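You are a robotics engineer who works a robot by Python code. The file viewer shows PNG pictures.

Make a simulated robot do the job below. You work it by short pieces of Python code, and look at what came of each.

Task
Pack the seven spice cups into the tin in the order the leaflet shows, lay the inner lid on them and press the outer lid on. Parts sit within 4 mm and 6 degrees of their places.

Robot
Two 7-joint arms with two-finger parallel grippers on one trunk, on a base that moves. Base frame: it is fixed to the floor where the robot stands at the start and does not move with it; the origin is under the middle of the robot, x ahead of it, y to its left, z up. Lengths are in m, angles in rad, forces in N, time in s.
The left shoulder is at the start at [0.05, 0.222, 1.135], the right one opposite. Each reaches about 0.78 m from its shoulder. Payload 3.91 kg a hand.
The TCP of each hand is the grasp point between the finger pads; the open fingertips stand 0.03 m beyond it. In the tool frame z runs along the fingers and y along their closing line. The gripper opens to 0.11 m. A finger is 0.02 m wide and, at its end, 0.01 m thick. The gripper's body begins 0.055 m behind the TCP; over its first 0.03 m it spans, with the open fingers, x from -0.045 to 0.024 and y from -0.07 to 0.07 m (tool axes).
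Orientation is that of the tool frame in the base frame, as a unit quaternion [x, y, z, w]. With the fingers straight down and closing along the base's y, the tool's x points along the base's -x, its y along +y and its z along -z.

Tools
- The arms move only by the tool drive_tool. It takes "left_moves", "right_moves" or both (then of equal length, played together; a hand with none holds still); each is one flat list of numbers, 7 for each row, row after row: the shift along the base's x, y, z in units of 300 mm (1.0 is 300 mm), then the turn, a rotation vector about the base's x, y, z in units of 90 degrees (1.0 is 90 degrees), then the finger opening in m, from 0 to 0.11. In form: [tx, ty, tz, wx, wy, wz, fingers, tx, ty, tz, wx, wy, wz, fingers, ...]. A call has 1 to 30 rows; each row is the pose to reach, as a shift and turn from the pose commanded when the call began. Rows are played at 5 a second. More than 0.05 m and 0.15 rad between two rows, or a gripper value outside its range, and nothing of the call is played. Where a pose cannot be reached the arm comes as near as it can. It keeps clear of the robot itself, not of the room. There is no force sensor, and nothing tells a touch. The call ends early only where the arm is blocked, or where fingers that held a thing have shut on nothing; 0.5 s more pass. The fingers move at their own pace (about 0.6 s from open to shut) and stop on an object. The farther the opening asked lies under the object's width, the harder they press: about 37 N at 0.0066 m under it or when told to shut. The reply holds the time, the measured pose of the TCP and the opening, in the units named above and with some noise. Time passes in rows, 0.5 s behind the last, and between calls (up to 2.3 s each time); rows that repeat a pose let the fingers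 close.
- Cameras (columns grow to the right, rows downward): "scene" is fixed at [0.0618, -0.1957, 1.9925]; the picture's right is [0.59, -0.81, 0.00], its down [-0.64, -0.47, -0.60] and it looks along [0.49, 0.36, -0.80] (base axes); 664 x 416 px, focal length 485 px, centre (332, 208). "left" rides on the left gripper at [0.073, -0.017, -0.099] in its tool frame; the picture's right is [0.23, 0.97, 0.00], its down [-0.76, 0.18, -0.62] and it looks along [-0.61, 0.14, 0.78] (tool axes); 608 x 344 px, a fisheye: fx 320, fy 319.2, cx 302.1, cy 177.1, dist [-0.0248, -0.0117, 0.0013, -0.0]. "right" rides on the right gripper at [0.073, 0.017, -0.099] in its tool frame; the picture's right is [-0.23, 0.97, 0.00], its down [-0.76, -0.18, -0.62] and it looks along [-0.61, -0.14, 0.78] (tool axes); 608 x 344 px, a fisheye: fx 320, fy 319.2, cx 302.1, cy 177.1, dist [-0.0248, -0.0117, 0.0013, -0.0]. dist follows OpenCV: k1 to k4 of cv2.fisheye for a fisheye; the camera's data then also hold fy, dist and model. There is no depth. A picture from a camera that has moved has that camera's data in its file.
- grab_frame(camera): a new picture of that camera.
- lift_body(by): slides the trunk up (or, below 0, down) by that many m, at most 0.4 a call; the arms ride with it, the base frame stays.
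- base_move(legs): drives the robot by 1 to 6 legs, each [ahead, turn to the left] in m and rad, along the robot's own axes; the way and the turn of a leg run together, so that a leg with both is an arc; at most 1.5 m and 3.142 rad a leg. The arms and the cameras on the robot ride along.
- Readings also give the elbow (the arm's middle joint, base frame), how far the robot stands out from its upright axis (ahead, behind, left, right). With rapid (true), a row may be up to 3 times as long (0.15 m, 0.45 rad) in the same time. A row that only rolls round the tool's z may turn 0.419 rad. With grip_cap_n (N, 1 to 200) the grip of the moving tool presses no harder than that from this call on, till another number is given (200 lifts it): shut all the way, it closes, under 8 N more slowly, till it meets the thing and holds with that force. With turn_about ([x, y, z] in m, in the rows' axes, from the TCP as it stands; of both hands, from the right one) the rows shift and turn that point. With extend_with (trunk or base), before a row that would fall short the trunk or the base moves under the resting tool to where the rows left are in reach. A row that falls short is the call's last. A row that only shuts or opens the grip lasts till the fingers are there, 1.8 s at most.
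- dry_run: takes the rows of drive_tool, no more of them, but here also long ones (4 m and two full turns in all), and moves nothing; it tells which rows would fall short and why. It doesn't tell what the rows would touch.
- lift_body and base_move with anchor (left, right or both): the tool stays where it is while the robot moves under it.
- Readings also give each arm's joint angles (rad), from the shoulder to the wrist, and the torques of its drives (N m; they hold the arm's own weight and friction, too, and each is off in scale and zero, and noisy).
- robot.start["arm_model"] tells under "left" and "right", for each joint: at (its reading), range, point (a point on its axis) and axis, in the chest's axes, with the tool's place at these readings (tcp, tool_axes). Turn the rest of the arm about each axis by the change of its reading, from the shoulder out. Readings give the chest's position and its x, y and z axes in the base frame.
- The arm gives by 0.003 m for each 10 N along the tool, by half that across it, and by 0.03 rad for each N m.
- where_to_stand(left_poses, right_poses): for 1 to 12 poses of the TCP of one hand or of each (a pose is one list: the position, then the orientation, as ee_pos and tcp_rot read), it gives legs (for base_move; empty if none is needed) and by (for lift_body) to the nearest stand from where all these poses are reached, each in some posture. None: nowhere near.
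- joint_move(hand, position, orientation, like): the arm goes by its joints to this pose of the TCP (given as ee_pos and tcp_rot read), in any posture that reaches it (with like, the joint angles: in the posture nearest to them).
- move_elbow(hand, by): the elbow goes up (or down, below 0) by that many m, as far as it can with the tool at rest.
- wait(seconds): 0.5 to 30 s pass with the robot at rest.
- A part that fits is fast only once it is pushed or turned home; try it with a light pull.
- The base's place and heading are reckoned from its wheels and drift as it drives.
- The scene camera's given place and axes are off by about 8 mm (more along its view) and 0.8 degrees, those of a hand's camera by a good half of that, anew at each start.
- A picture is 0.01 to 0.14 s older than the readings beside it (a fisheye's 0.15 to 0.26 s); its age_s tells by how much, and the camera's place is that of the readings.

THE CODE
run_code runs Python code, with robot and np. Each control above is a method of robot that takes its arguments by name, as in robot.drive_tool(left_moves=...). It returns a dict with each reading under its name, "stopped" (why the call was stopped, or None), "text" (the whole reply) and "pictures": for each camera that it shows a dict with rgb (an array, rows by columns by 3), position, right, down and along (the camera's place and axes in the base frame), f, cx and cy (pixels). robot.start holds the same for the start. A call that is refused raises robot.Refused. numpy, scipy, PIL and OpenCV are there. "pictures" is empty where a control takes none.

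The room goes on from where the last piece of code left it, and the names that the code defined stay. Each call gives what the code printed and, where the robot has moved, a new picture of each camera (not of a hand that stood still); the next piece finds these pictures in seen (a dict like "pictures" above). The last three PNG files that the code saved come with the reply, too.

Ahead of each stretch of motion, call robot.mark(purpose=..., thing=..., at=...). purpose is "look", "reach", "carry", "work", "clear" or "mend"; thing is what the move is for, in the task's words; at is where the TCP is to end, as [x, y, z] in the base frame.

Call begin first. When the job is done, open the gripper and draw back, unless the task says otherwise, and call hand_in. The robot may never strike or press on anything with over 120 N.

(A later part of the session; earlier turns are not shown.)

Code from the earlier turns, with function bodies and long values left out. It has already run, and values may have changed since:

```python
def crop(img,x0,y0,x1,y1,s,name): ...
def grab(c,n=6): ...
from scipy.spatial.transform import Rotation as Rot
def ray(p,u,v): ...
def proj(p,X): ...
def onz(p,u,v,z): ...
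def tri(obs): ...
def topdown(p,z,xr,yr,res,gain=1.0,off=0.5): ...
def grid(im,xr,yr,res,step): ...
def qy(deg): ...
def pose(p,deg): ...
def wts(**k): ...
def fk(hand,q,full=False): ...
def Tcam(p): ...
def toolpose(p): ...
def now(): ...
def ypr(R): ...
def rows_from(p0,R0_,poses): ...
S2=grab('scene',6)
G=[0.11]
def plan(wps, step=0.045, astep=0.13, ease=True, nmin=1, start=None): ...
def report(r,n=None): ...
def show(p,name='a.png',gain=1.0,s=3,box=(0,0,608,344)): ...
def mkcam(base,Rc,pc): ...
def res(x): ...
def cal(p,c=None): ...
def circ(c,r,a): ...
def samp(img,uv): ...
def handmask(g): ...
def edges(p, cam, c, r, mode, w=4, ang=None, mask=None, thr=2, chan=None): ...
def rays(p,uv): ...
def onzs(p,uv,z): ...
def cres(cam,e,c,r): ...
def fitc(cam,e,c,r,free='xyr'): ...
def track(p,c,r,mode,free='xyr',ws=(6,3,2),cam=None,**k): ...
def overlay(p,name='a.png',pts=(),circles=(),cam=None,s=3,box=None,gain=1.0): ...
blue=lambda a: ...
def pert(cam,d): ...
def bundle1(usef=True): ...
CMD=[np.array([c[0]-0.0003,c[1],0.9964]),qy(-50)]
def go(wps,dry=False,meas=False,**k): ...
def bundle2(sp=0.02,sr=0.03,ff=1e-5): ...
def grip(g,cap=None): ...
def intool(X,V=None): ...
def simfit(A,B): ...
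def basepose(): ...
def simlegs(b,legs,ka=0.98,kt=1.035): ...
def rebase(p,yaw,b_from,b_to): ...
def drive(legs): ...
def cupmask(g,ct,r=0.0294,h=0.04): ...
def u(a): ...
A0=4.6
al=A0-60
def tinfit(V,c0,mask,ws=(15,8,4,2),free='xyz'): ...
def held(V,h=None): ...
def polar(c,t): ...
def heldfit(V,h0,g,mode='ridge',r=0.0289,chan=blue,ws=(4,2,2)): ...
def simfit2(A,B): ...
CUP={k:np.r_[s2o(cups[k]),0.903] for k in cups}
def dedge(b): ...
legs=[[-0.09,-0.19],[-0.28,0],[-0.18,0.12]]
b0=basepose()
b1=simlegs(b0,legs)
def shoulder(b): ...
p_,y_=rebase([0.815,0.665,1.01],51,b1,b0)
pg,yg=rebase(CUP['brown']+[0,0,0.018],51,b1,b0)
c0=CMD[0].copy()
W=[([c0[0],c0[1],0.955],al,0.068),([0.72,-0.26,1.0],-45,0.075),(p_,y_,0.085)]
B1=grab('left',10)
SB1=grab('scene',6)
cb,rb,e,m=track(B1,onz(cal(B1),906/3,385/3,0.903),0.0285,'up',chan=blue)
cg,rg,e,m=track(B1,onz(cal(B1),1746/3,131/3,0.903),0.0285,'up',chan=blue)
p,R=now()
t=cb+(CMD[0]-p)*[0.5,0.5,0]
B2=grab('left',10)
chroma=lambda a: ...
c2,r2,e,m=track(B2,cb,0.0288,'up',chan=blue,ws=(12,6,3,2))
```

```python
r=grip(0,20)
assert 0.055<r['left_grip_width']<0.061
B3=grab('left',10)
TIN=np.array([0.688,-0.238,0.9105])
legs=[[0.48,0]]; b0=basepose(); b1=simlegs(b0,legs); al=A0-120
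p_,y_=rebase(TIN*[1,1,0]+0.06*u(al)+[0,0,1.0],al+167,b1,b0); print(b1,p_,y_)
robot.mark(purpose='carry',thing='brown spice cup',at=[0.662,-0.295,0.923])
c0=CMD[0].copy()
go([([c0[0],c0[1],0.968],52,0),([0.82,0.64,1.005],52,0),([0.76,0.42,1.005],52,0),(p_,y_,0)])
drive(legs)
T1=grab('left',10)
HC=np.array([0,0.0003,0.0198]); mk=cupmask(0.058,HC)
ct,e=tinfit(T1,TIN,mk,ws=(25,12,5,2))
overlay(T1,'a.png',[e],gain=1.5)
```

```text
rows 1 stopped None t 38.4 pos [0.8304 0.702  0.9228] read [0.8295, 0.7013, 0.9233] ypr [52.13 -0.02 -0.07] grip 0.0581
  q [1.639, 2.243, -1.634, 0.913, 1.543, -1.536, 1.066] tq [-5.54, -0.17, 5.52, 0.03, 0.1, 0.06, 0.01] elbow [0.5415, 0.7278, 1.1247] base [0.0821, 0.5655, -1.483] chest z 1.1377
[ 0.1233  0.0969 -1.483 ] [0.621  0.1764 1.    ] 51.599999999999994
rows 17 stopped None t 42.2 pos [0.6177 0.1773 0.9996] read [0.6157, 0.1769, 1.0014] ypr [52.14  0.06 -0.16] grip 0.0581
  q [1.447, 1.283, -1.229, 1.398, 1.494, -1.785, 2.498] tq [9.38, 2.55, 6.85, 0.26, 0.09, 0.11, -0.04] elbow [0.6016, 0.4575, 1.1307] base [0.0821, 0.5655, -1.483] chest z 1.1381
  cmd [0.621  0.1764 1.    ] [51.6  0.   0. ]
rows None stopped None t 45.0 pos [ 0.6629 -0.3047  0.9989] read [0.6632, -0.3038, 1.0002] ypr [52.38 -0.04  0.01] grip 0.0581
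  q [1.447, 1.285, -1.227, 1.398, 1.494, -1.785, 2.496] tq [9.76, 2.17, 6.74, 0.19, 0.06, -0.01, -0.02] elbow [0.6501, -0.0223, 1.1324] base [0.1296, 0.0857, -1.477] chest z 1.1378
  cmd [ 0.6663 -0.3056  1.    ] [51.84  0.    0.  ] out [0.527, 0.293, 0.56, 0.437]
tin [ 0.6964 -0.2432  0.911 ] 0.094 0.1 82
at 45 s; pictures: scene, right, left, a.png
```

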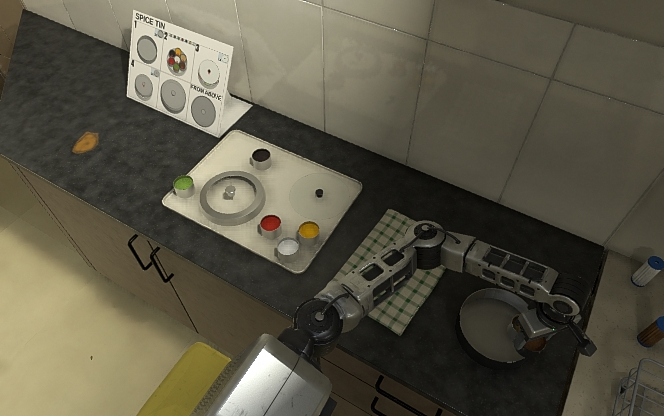

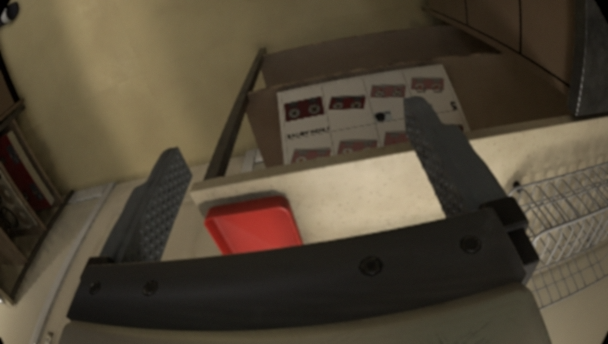

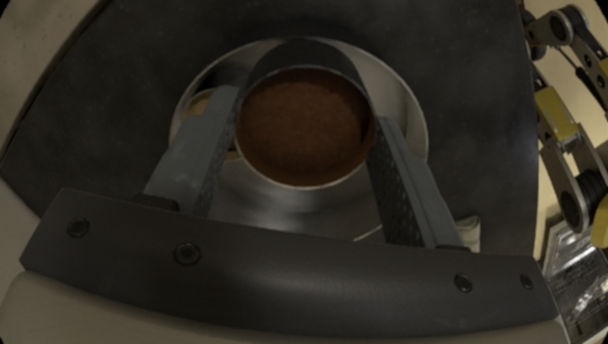

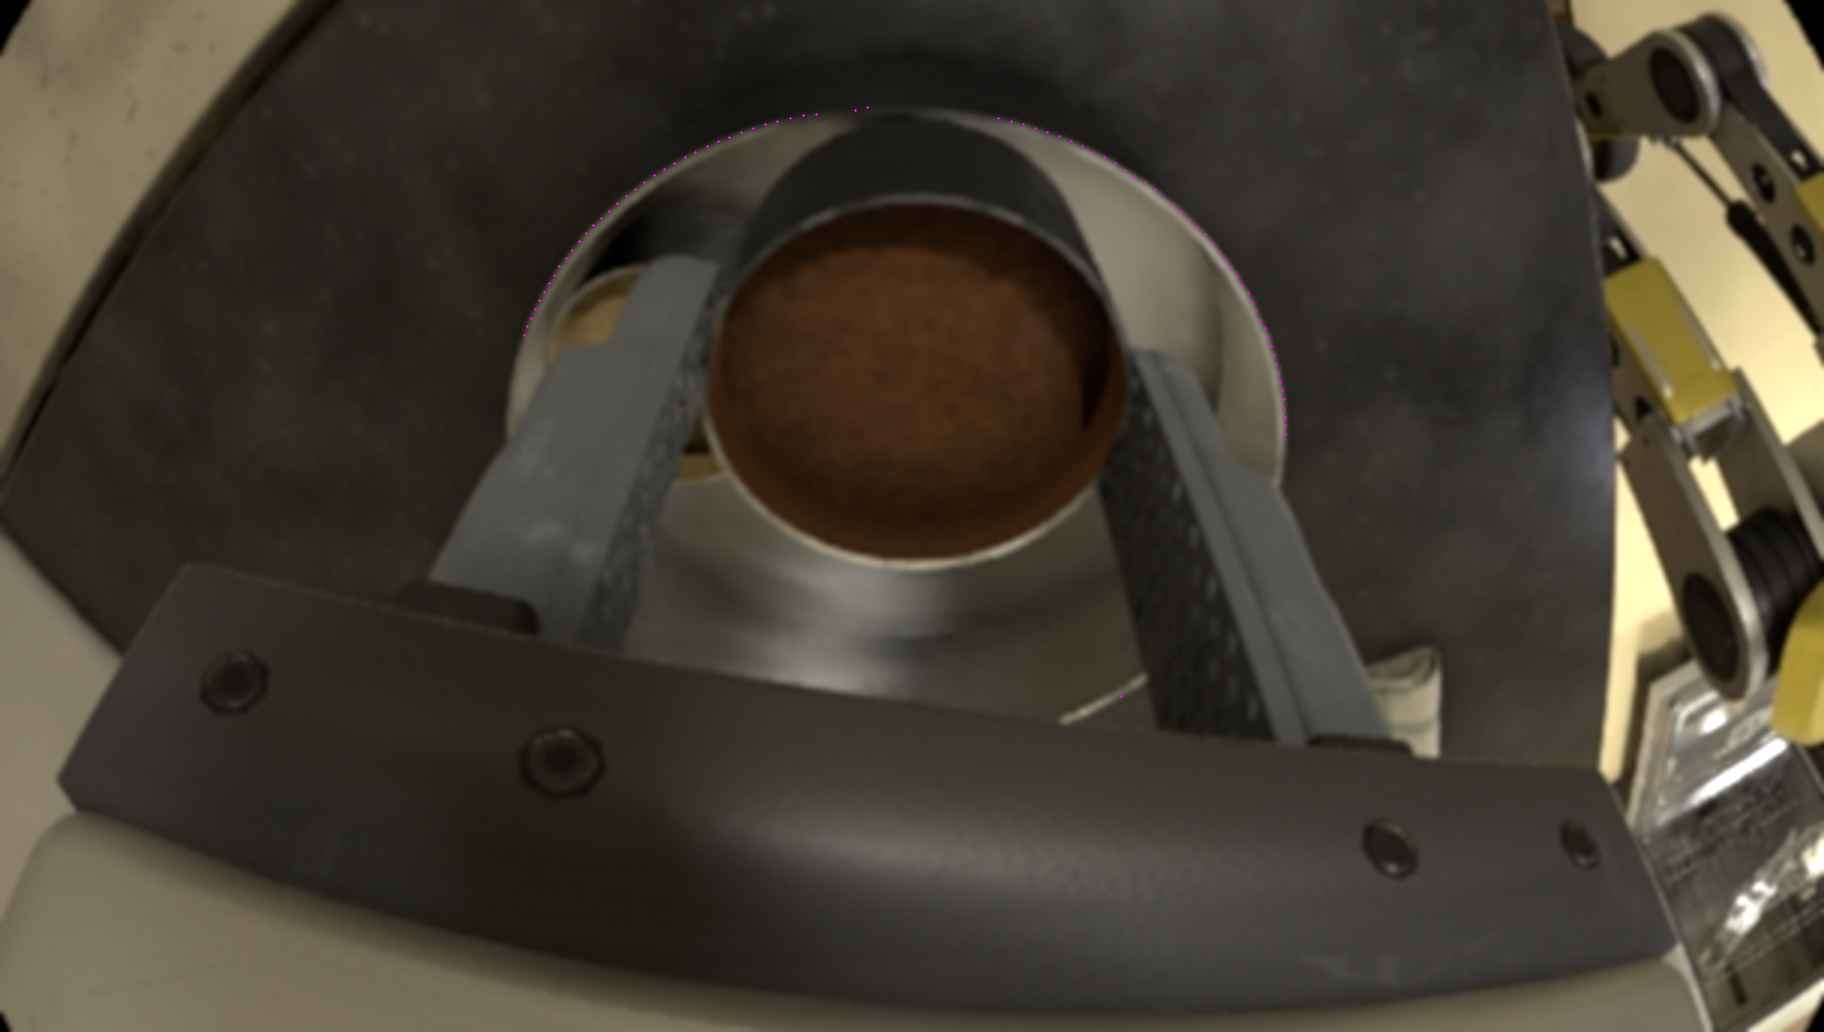

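```python
a=onz(cal(T1),1551/3,10/3,0.86);b=onz(cal(T1),1603/3,760/3,0.86); print('counter dir',a,b,np.degrees(np.arctan2(*(b-a)[1::-1])))
h_,e2=heldfit(T1,HC,0.058); HC=h_
def nbfit(V,tc,ang,mask,mode='ridge',r=0.0289,ws=(6,3,2),chan=blue,rho=0.0612,thr=1.0):
    c0=tc+rho*u(ang)-[0,0,0.0078]
    c_,r_,e,m=track(V,c0,r,mode,free='xy',chan=chan,ws=ws,thr=thr,mask=mask,ang=np.arange(0,360,2.)); print('  nb',polar(c_,tc),round(m,2),len(e)); return c_,e
def polar(c,t): d=np.array(c)-t; return float(round(np.hypot(d[0],d[1]),4)),float(round(np.degrees(np.arctan2(d[1],d[0])),1)),float(round(d[2],4))
cn,en=nbfit(T1,ct,A0-60,mk)
d=ct+0.055*u(al-5)-held(T1); t=CMD[0]+d
go([([t[0],t[1],0.978],al+167.5,0),([t[0],t[1],0.946],al+167.5,0)],step=0.025)
T2=grab('left',10); ct2,e=tinfit(T2,ct,mk); print(polar(held(T2),ct2)); cn,en=nbfit(T2,ct2,A0-60,mk); h_,e2=heldfit(T2,HC,0.058)
overlay(T2,'a.png',[e,en,e2],gain=1.5)
```

```text
counter dir [ 0.4809 -0.2874  0.86  ] [0.4496 0.0968 0.86  ] 94.6582058256667
held [-0.0005  0.0002  0.0195] 0.09 103
  nb (0.06, -55.2, -0.0078) 0.05 22
rows 4 stopped None t 46.1 pos [ 0.6694 -0.2895  0.9458] read [0.6683, -0.288, 0.9462] ypr [52.33  0.   -0.07] grip 0.0581
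  q [1.316, 1.349, -1.262, 1.454, 1.506, -1.623, 2.489] tq [9.13, 4.07, 6.87, -0.32, 0.07, 0.07, -0.07] elbow [0.6513, -0.0005, 1.122] base [0.1314, 0.085, -1.482] chest z 1.1373
  cmd [ 0.6717 -0.2921  0.946 ] [52.1  0.   0. ]
tin [ 0.6964 -0.235   0.908 ] 0.094 0.1 90
(0.0603, -116.4, 0.0183)
  nb (0.0606, -54.8, -0.0078) 0.09 33
held [-0.0006  0.0002  0.0196] 0.11 99
at 46 s; pictures: scene, left, a.png
```

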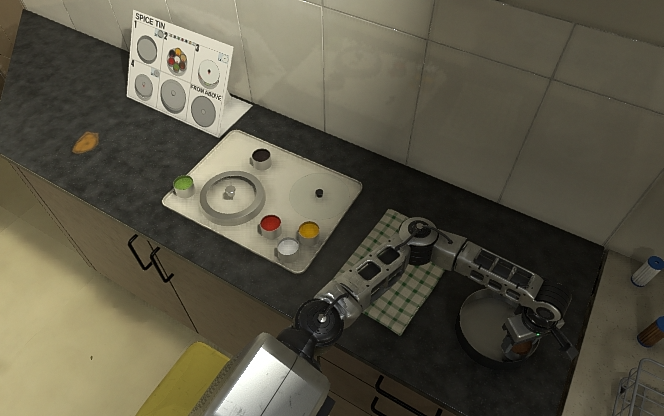

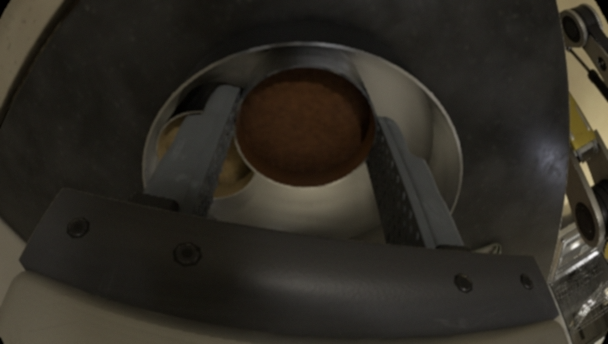

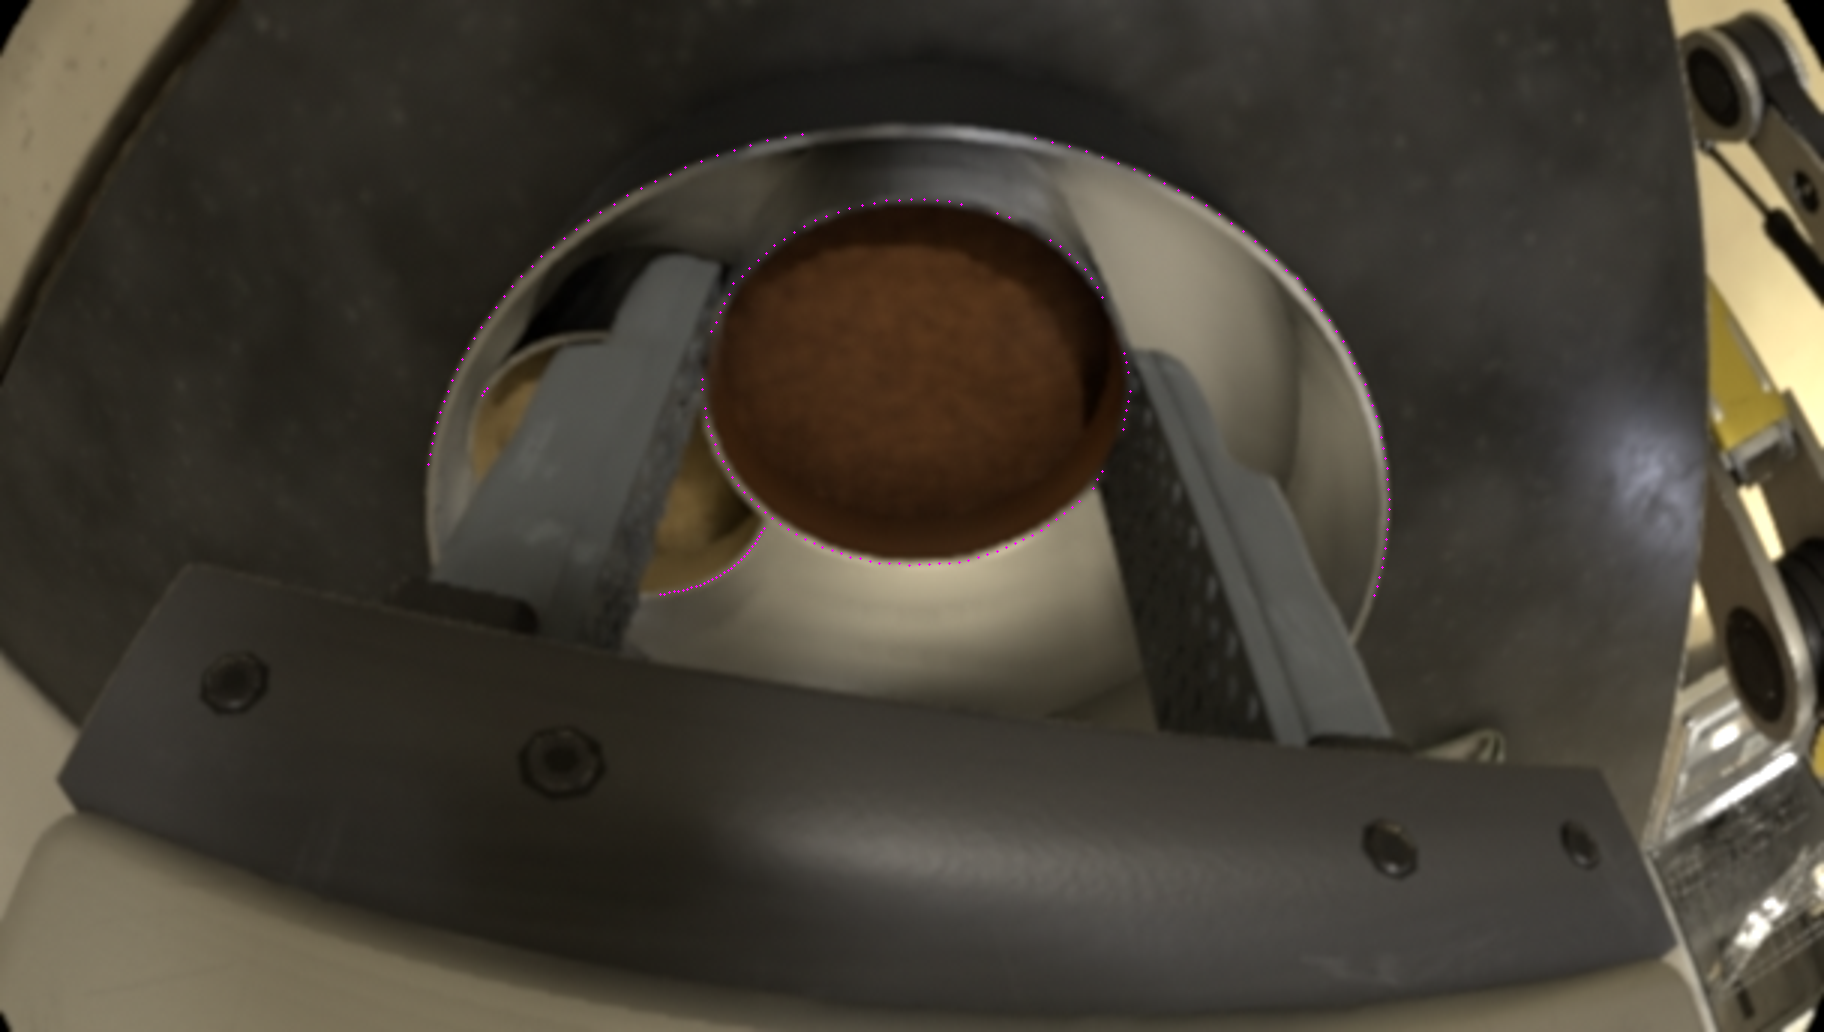

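```python
def scenetin(S,ang=np.arange(40,200,3.)):
    c_,r_,e,m=track(S,[0.684,-0.2342,0.905],0.0938,'down',free='xy',cam=S,ws=(3,2,2),thr=2,ang=ang); return c_.round(4),round(m,2),len(e)
print(scenetin(S2),scenetin(SB1),scenetin(grab('scene',6)))
d=ct2+0.0613*u(-115.3)-held(T2); d[2]=-0.022; print(d)
go([(CMD[0]+d,al+167.5,0)],nmin=3)
T3=grab('left',10); ct3,e=tinfit(T3,ct2,mk); print(polar(held(T3),ct3)); cn,en=nbfit(T3,ct3,A0-60,mk); h_,e2=heldfit(T3,HC,0.058)
overlay(T3,'a.png',[e,en,e2],gain=1.5)
```

```text
(array([ 0.6838, -0.2331,  0.905 ]), np.float64(0.09), 54) (array([ 0.6838, -0.2331,  0.905 ]), np.float64(0.1), 54) (array([ 0.6841, -0.2331,  0.905 ]), np.float64(0.1), 53)
[ 0.0006 -0.0014 -0.022 ]
rows 3 stopped None t 47.2 pos [ 0.6686 -0.2909  0.9232] read [0.6677, -0.2902, 0.9231] ypr [52.37  0.09 -0.07] grip 0.0581
  q [1.271, 1.342, -1.276, 1.447, 1.501, -1.562, 2.491] tq [8.77, 3.61, 6.94, -0.23, 0.03, 0.12, 0.0] elbow [0.6489, -0.0042, 1.1181] base [0.1314, 0.085, -1.482] chest z 1.1373
  cmd [ 0.6723 -0.2935  0.924 ] [52.1  0.   0. ]
tin [ 0.696  -0.2348  0.91  ] 0.094 0.19 81
(0.062, -116.1, -0.0064)
  nb (0.0607, -54.4, -0.0078) 0.1 38
held [-0.0007  0.0002  0.0197] 0.11 105
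at 47 s; pictures: scene, left, a.png
```

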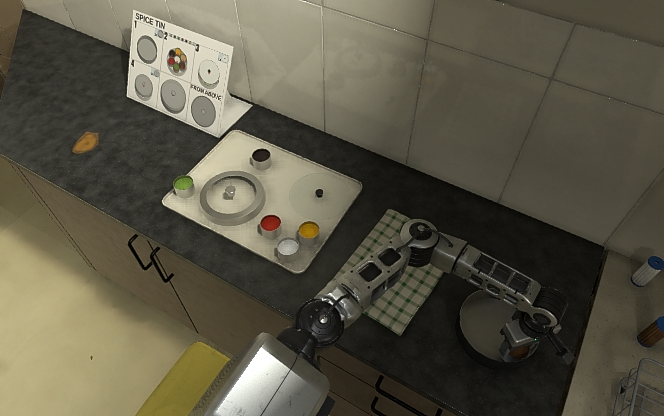

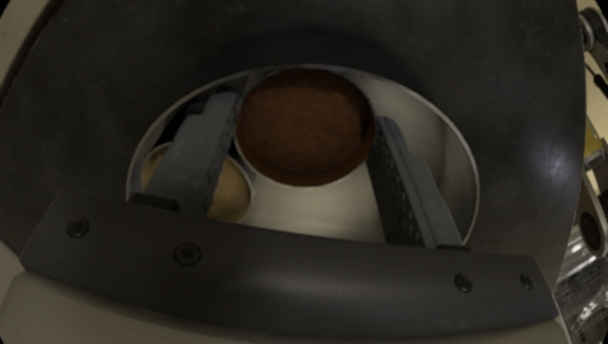

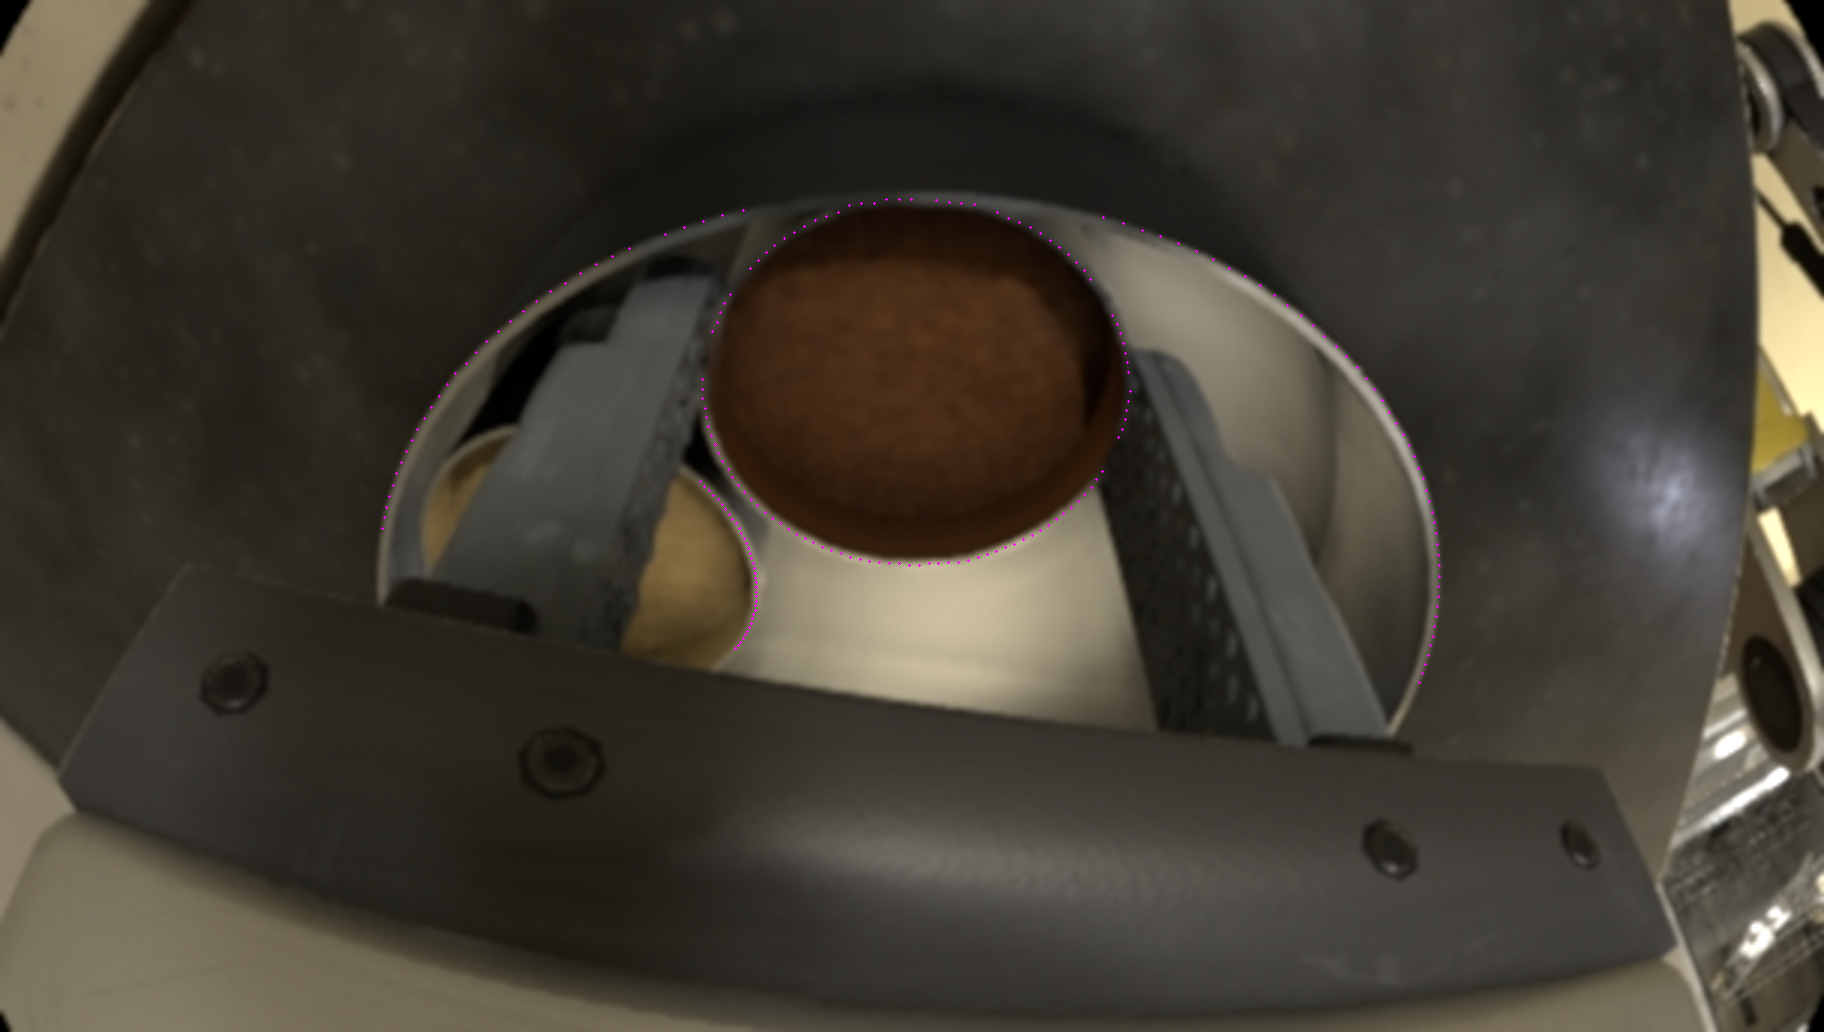

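```python
def setdown(d,g=0.0635):
    d=np.array(d,float); rows=list(d/0.3)+[0,0,0,0]+list(d/0.3)+[0,0,0,g]
    r=robot.drive_tool(left_moves=[float(a) for a in rows]); G[0]=g; CMD[0]=CMD[0]+d; report(r,2); return r
d=ct3+0.0618*u(-115.3)-held(T3); d[2]=-0.0014; print(d)
setdown(d)
T4=grab('left',10); mk=cupmask(0.0635,HC); ct4,e=tinfit(T4,ct3,mk); h_,e2=heldfit(T4,HC,0.058); print(polar(held(T4,h_),ct4)); cn,en=nbfit(T4,ct4,A0-60,mk)
overlay(T4,'a.png',[e,en,e2],gain=1.8)
```

```text
[ 0.0008 -0.0002 -0.0014]
rows 2 stopped None t 48.2 pos [ 0.6704 -0.2925  0.9231] read [0.6687, -0.2913, 0.9229] ypr [52.52 -0.12 -0.18] grip 0.0638
  q [1.267, 1.34, -1.276, 1.44, 1.501, -1.56, 2.491] tq [8.76, 3.54, 6.92, -0.58, 0.01, -0.06, 0.0] elbow [0.6483, -0.0024, 1.1165] base [0.1314, 0.085, -1.482] chest z 1.1373
tin [ 0.6969 -0.2359  0.9115] 0.094 0.1 68
held [-0.      0.0004  0.0195] 0.1 101
(0.0623, -115.3, -0.0079)
  nb (0.0607, -54.3, -0.0078) 0.1 41
at 48 s; pictures: scene, left, a.png
```

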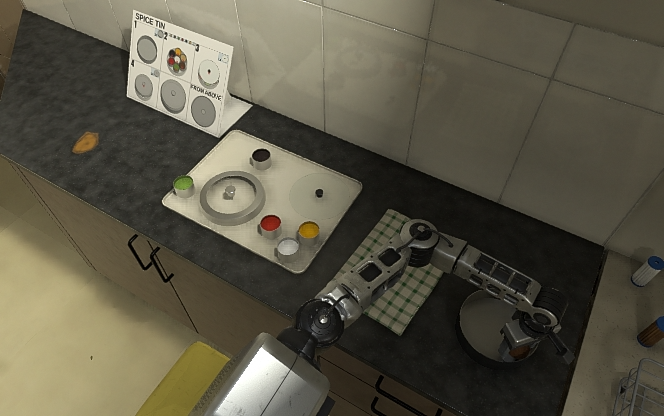

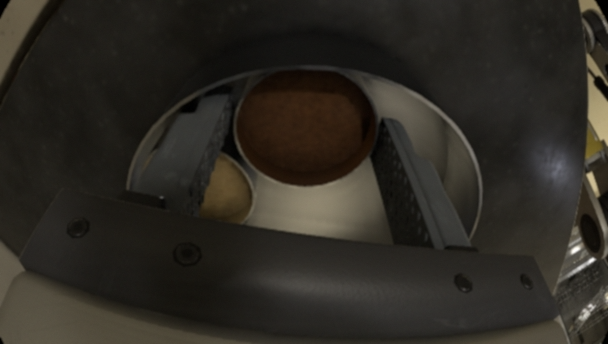

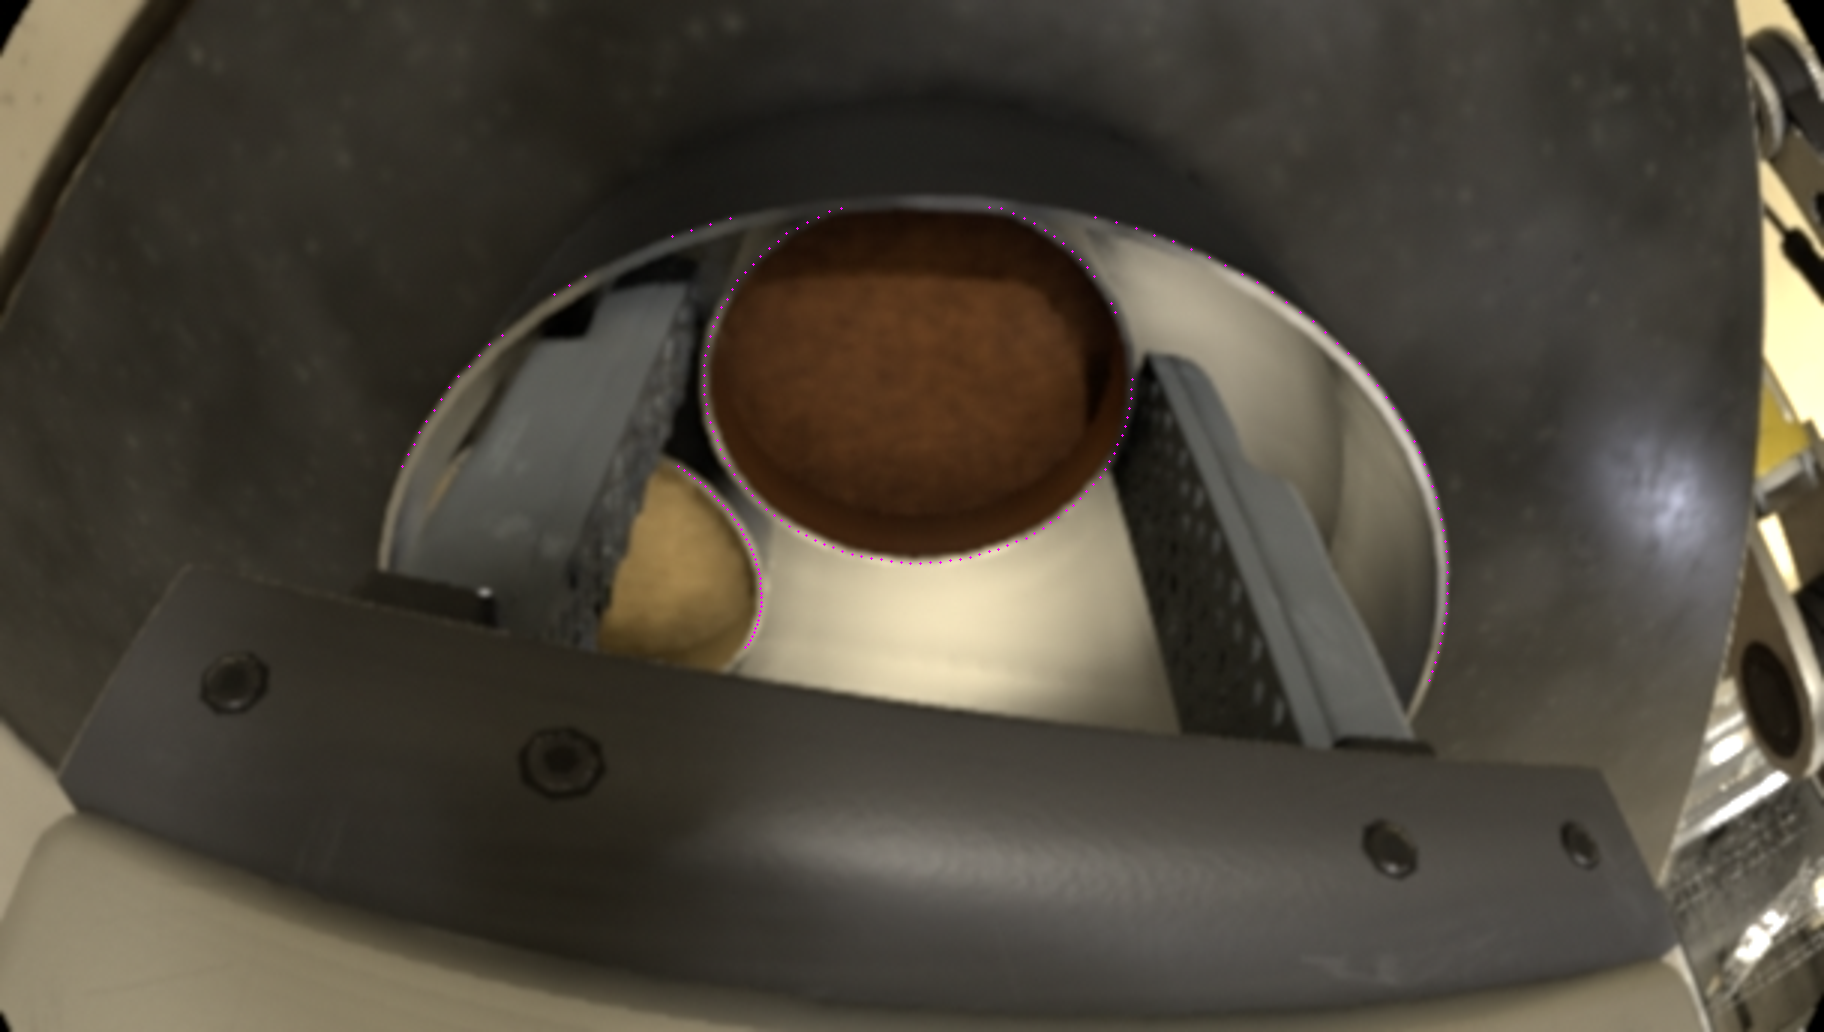

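```python
CUP['green']=np.array([0.580,0.715,0.903])
def trip(cup,yaw,back,dry=True,zh=0.985,g=0.085,off=0.015):
    b0=basepose(); b1=simlegs(b0,[[-back,0]],ka=1.0)
    p_,y_=rebase(cup*[1,1,0]-off*u(yaw)+[0,0,zh],yaw,b1,b0); pg,yg=rebase(cup+[0,0,0.02],yaw,b1,b0)
    c0=CMD[0].copy(); y0=ypr(CMD[1])[0]
    W=[([c0[0],c0[1],0.955],y0,G[0]),(p_,y_,g)]
    if dry: print(back,end=': '); go(W+[(pg,yg,g)],dry=True)
    else: go(W); drive([[-back,0]])
for back in (0.3,0.4,0.5,0.6,0.65,0.7,0.75,0.8): trip(CUP['green'],-20,back)
```

```text
0.3: 28 left hand would fall short: row 14, 15, 16, 17, 18, 19, 20, 21, 22, 23, 24, 25, 26, 27, 28 (row 14: joint 2 at its end (1 is at the shoulder); short by 0.039 m and 0.052 rad; another posture of the arm reaches the last pose; with extend_with the robot looks for a place from which the rows are in reach)
0.4: 25 left hand would fall short: row 13, 14, 15, 16, 17, 18, 19, 20, 21, 22, 23, 24, 25 (row 13: joint 2, 6 at its end (1 is at the shoulder); short by 0.01 m and 0.017 rad; another posture of the arm reaches the last pose; with extend_with the robot looks for a place from which the rows are in reach)
0.5: 21 left hand would fall short: row 12, 13, 14, 15, 16, 17, 18, 19, 20, 21 (row 12: joint 2, 6 at its end (1 is at the shoulder); short by 0.006 m and 0.017 rad; another posture of the arm reaches the last pose; with extend_with the robot looks for a place from which the rows are in reach)
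0.6: 18 left hand would fall short: row 12, 13, 14, 15, 16, 17, 18 (row 12: joint 2, 6 at its end (1 is at the shoulder); short by 0.011 m and 0.035 rad; another posture of the arm reaches the last pose; with extend_with the robot looks for a place from which the rows are in reach)
0.65: 16 left hand would fall short: row 12, 13, 14, 15, 16 (row 12: joint 2, 6 at its end (1 is at the shoulder); short by 0.005 m and 0.017 rad; another posture of the arm reaches the last pose; with extend_with the robot looks for a place from which the rows are in reach)
0.7: 14 every row is in reach
0.75: 13 every row is in reach
0.8: 13 every row is in reach
at 48 s; pictures: scene
```

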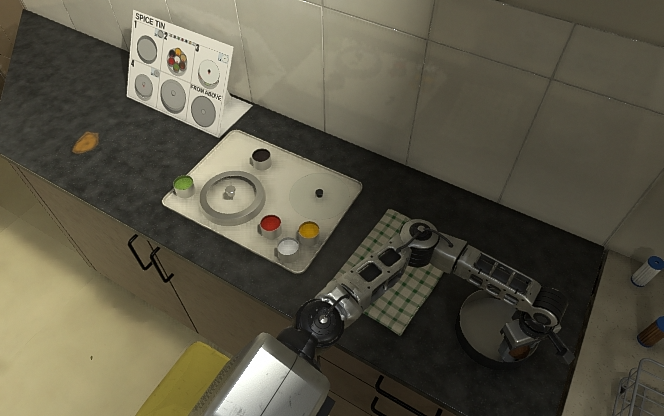

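```python
robot.mark(purpose='reach',thing='green spice cup',at=[0.58,0.715,0.923])
trip(CUP['green'],-20,0.77,dry=False)
G1=grab('left',10); SG1=grab('scene',6); show(G1,gain=1.1); print(scenetin(SG1)); crop(SG1['rgb']*1.5,440,265,570,385,8,'b.png')
```

```text
rows 12 stopped None t 51.1 pos [ 0.6316 -0.0435  0.9847] read [0.6306, -0.0436, 0.985] ypr [-19.62  -0.16  -0.28] grip 0.0842
  q [1.4, 2.239, -1.342, 2.236, 1.71, -1.574, 1.147] tq [-1.41, 2.06, 6.27, -1.54, 0.16, -0.12, -0.02] elbow [0.5884, 0.2405, 1.1703] base [0.1314, 0.085, -1.482] chest z 1.1372
  cmd [ 0.6342 -0.0468  0.985 ] [-20.   0.   0.]
rows None stopped None t 55.2 pos [0.5704 0.7129 0.986 ] read [0.5706, 0.7125, 0.985] ypr [-19.42  -0.21  -0.21] grip 0.0842
  q [1.4, 2.239, -1.34, 2.234, 1.712, -1.576, 1.148] tq [-1.32, 1.89, 5.99, -1.5, 0.08, -0.07, -0.01] elbow [0.5253, 1.001, 1.1679] base [0.0699, 0.8408, -1.474] chest z 1.1367
  cmd [0.5729 0.7095 0.985 ] [-19.8   0.    0. ] out [0.433, 0.293, 0.535, 0.437]
(array([ 0.6838, -0.2331,  0.905 ]), np.float64(0.1), 54)
at 55 s; pictures: scene, right, left, a.png, b.png
```

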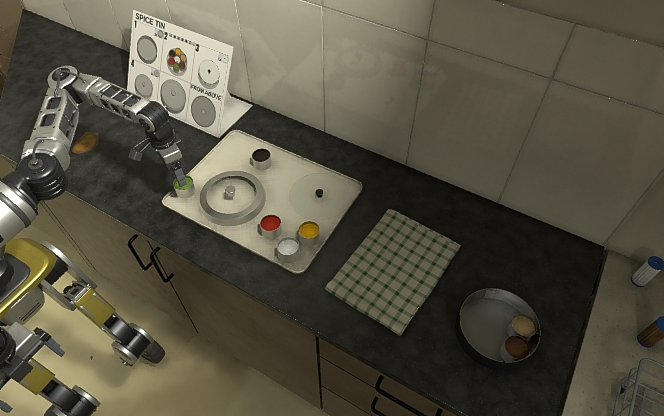

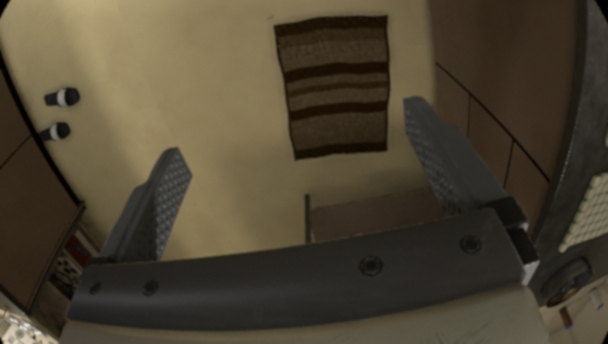

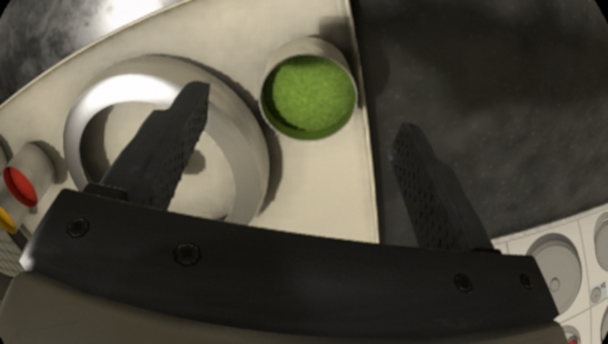

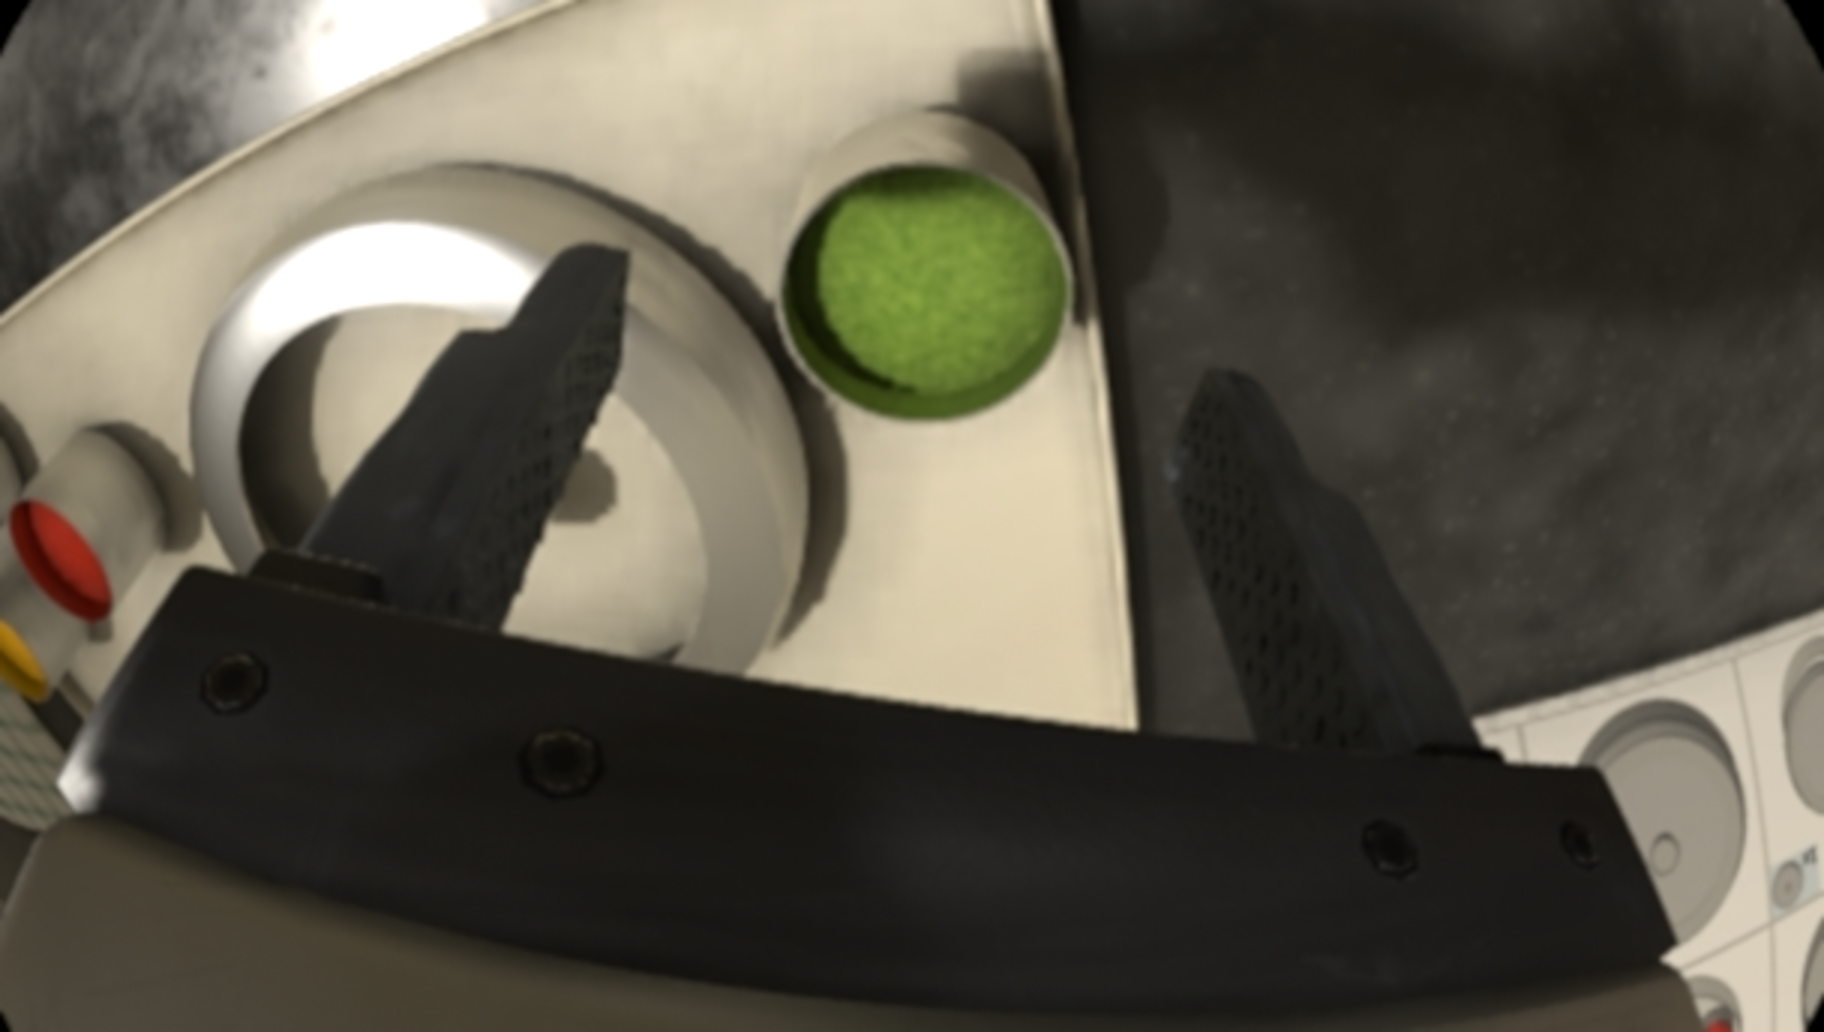

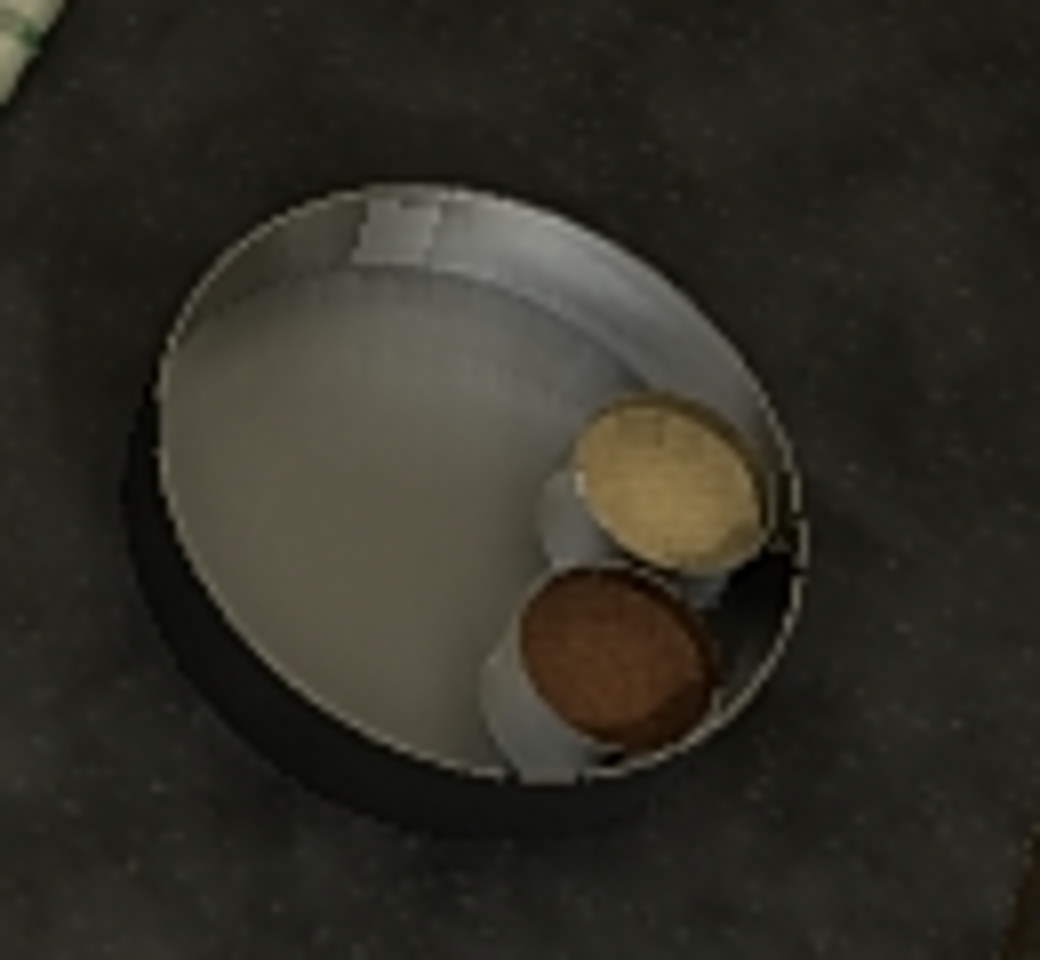

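```python
cg,rg,e,m=track(G1,onz(cal(G1),925/3,292/3,0.903),0.0285,'up',chan=blue); print(cg,rg,m)
cam=cal(G1)
bot=np.array([(400,170),(470,163),(560,177),(650,222),(730,298),(780,378),(803,450),(808,510),(800,590)])/3
c1,r1,f=fitc(cam,bot,[0.63,0.57,0.863],0.097); print('bottom',c1,r1,f)
sh=np.array([(262,268),(320,232),(400,221),(470,231),(535,268),(195,400),(192,450),(205,520),(783,560),(770,630)])/3
c2,r2,f=fitc(cam,sh,[c1[0],c1[1],0.89],r1,'xyz'); print('shoulder',c2,r2,f)
wi=np.array([(335,318),(400,303),(500,316),(270,360),(240,430),(250,505),(650,420),(690,490),(707,570),(695,635)])/3
c3,r3,f=fitc(cam,wi,[c1[0],c1[1],0.9],0.075,'zr'); print('window',c3,r3,f)
print(polar(c1,cg))
overlay(G1,'a.png',[e],circles=[(c1,r1),(c2,r2),(c3,r3)])
```

```text
[0.5856 0.7129 0.903 ] 0.028360555892550994 0.19516677988816336
bottom [0.6392 0.5787 0.863 ] 0.09507502940226124 [-0.2901  0.1236  1.1659  1.011  -0.0933 -0.3495 -0.0681  0.9223  6.0114]
shoulder [0.6442 0.5733 0.8873] 0.09507502940226124 [-1.1868  0.5332  0.1401 -0.4979 -5.3981 -2.7087 -1.4754  0.2363  0.5297 -0.216 ]
window [0.6392 0.5787 0.8923] 0.07168399518500147 [-2.6633 -1.9252 -0.2221 -0.5366  0.557  -0.2336  0.8402  0.0568  0.1935  1.655 ]
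(0.1445, -68.2, -0.04)
at 55 s; pictures: a.png
```

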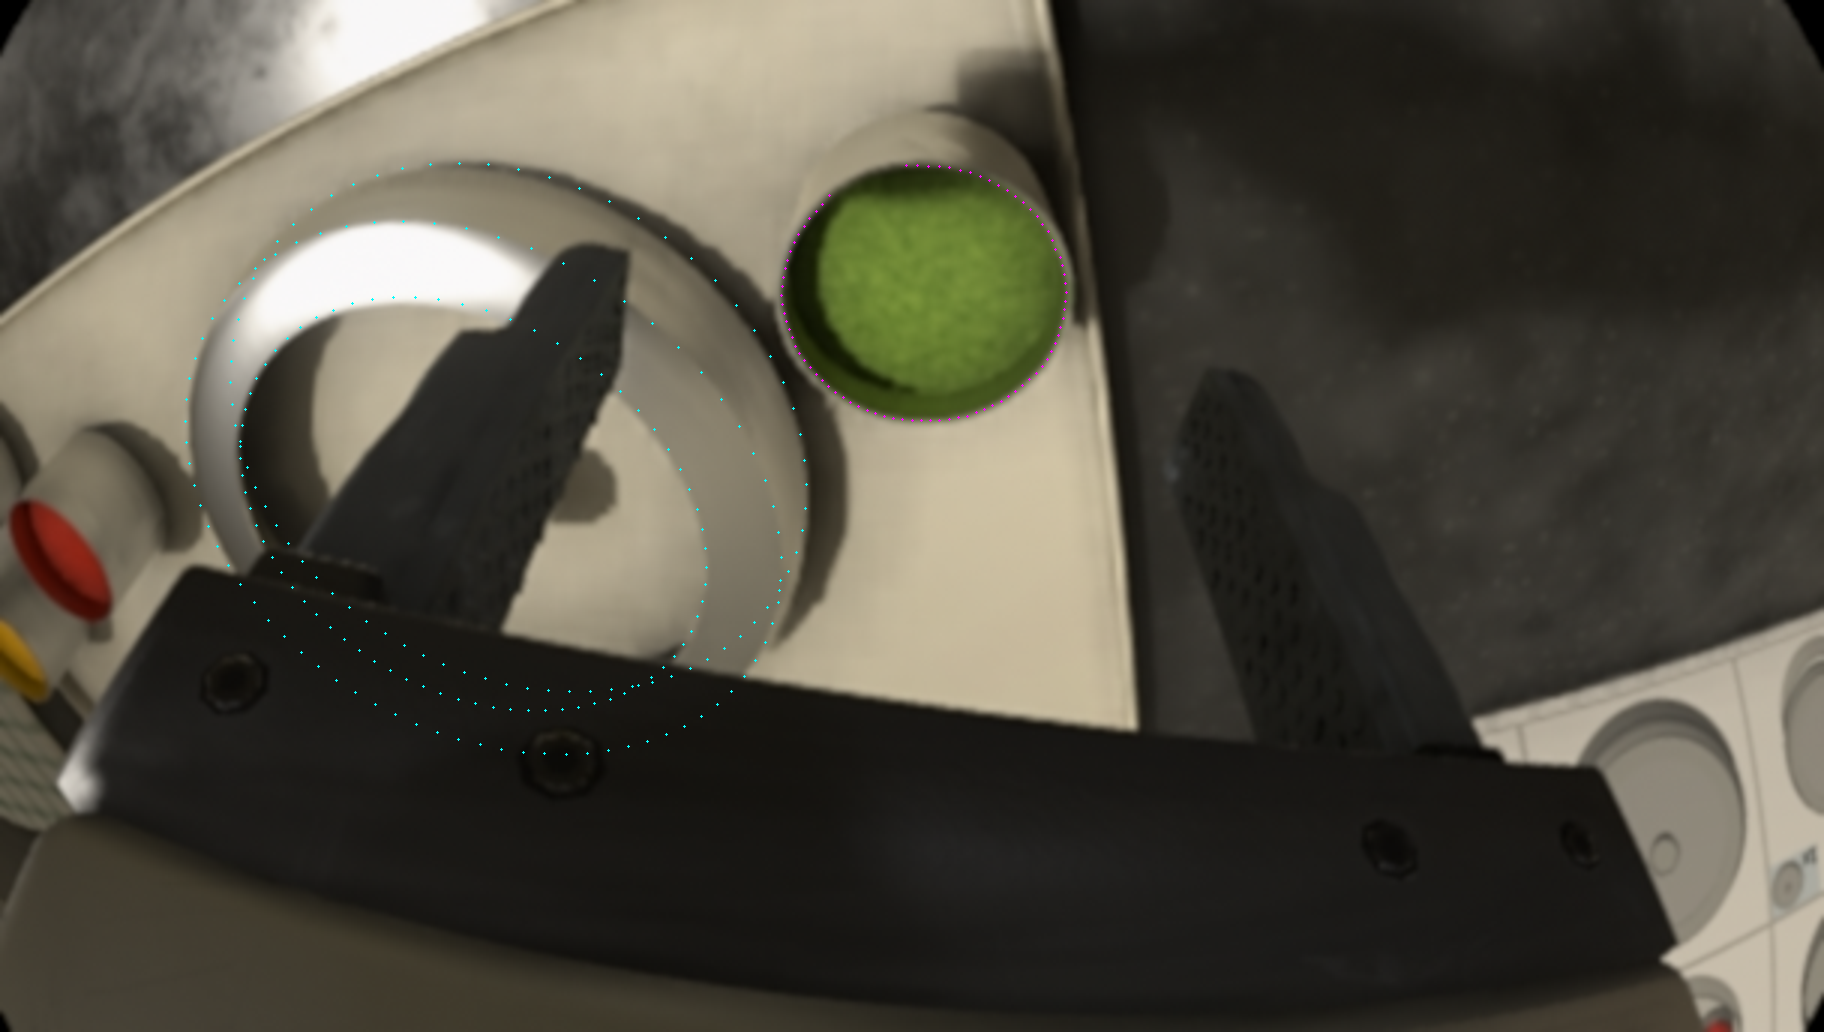

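```python
def descend(c,yaw,zt=0.9235,g=0.083):
    p,R=now(); t=c+(CMD[0]-p)*[0.7,0.7,0]; c0=CMD[0]
    mid=t+(c0-t)*0.15; mid[2]=0.955
    go([(mid,yaw,G[0]),([t[0],t[1],zt],yaw,g)],step=0.03)
    return grab('left',10)
G2=descend(cg,-20)
c2,r2,e,m=track(G2,cg,0.0288,'up',chan=blue,ws=(20,10,5,3,2)); print(intool(c2),r2,m)
h_,e2=heldfit(G2,intool(c2),0.08)
overlay(G2,'a.png',[e2],gain=1.1)
```

```text
rows 4 stopped None t 56.4 pos [0.5835 0.7153 0.923 ] read [0.5828, 0.7152, 0.9241] ypr [-19.29  -0.14  -0.21] grip 0.0842
  q [1.358, 2.213, -1.559, 2.19, 1.581, -1.365, 1.117] tq [-0.94, 3.14, 6.19, -0.81, 0.06, -0.02, -0.04] elbow [0.5337, 0.9929, 1.1704] base [0.0698, 0.8412, -1.474] chest z 1.136
  cmd [0.5874 0.7105 0.9235] [-20.   0.   0.]
[0.001  0.0016 0.02  ] 0.027988763772274248 0.3629748779815769
held [0.0005 0.0017 0.0205] 0.38 90
at 56 s; pictures: scene, left, a.png
```

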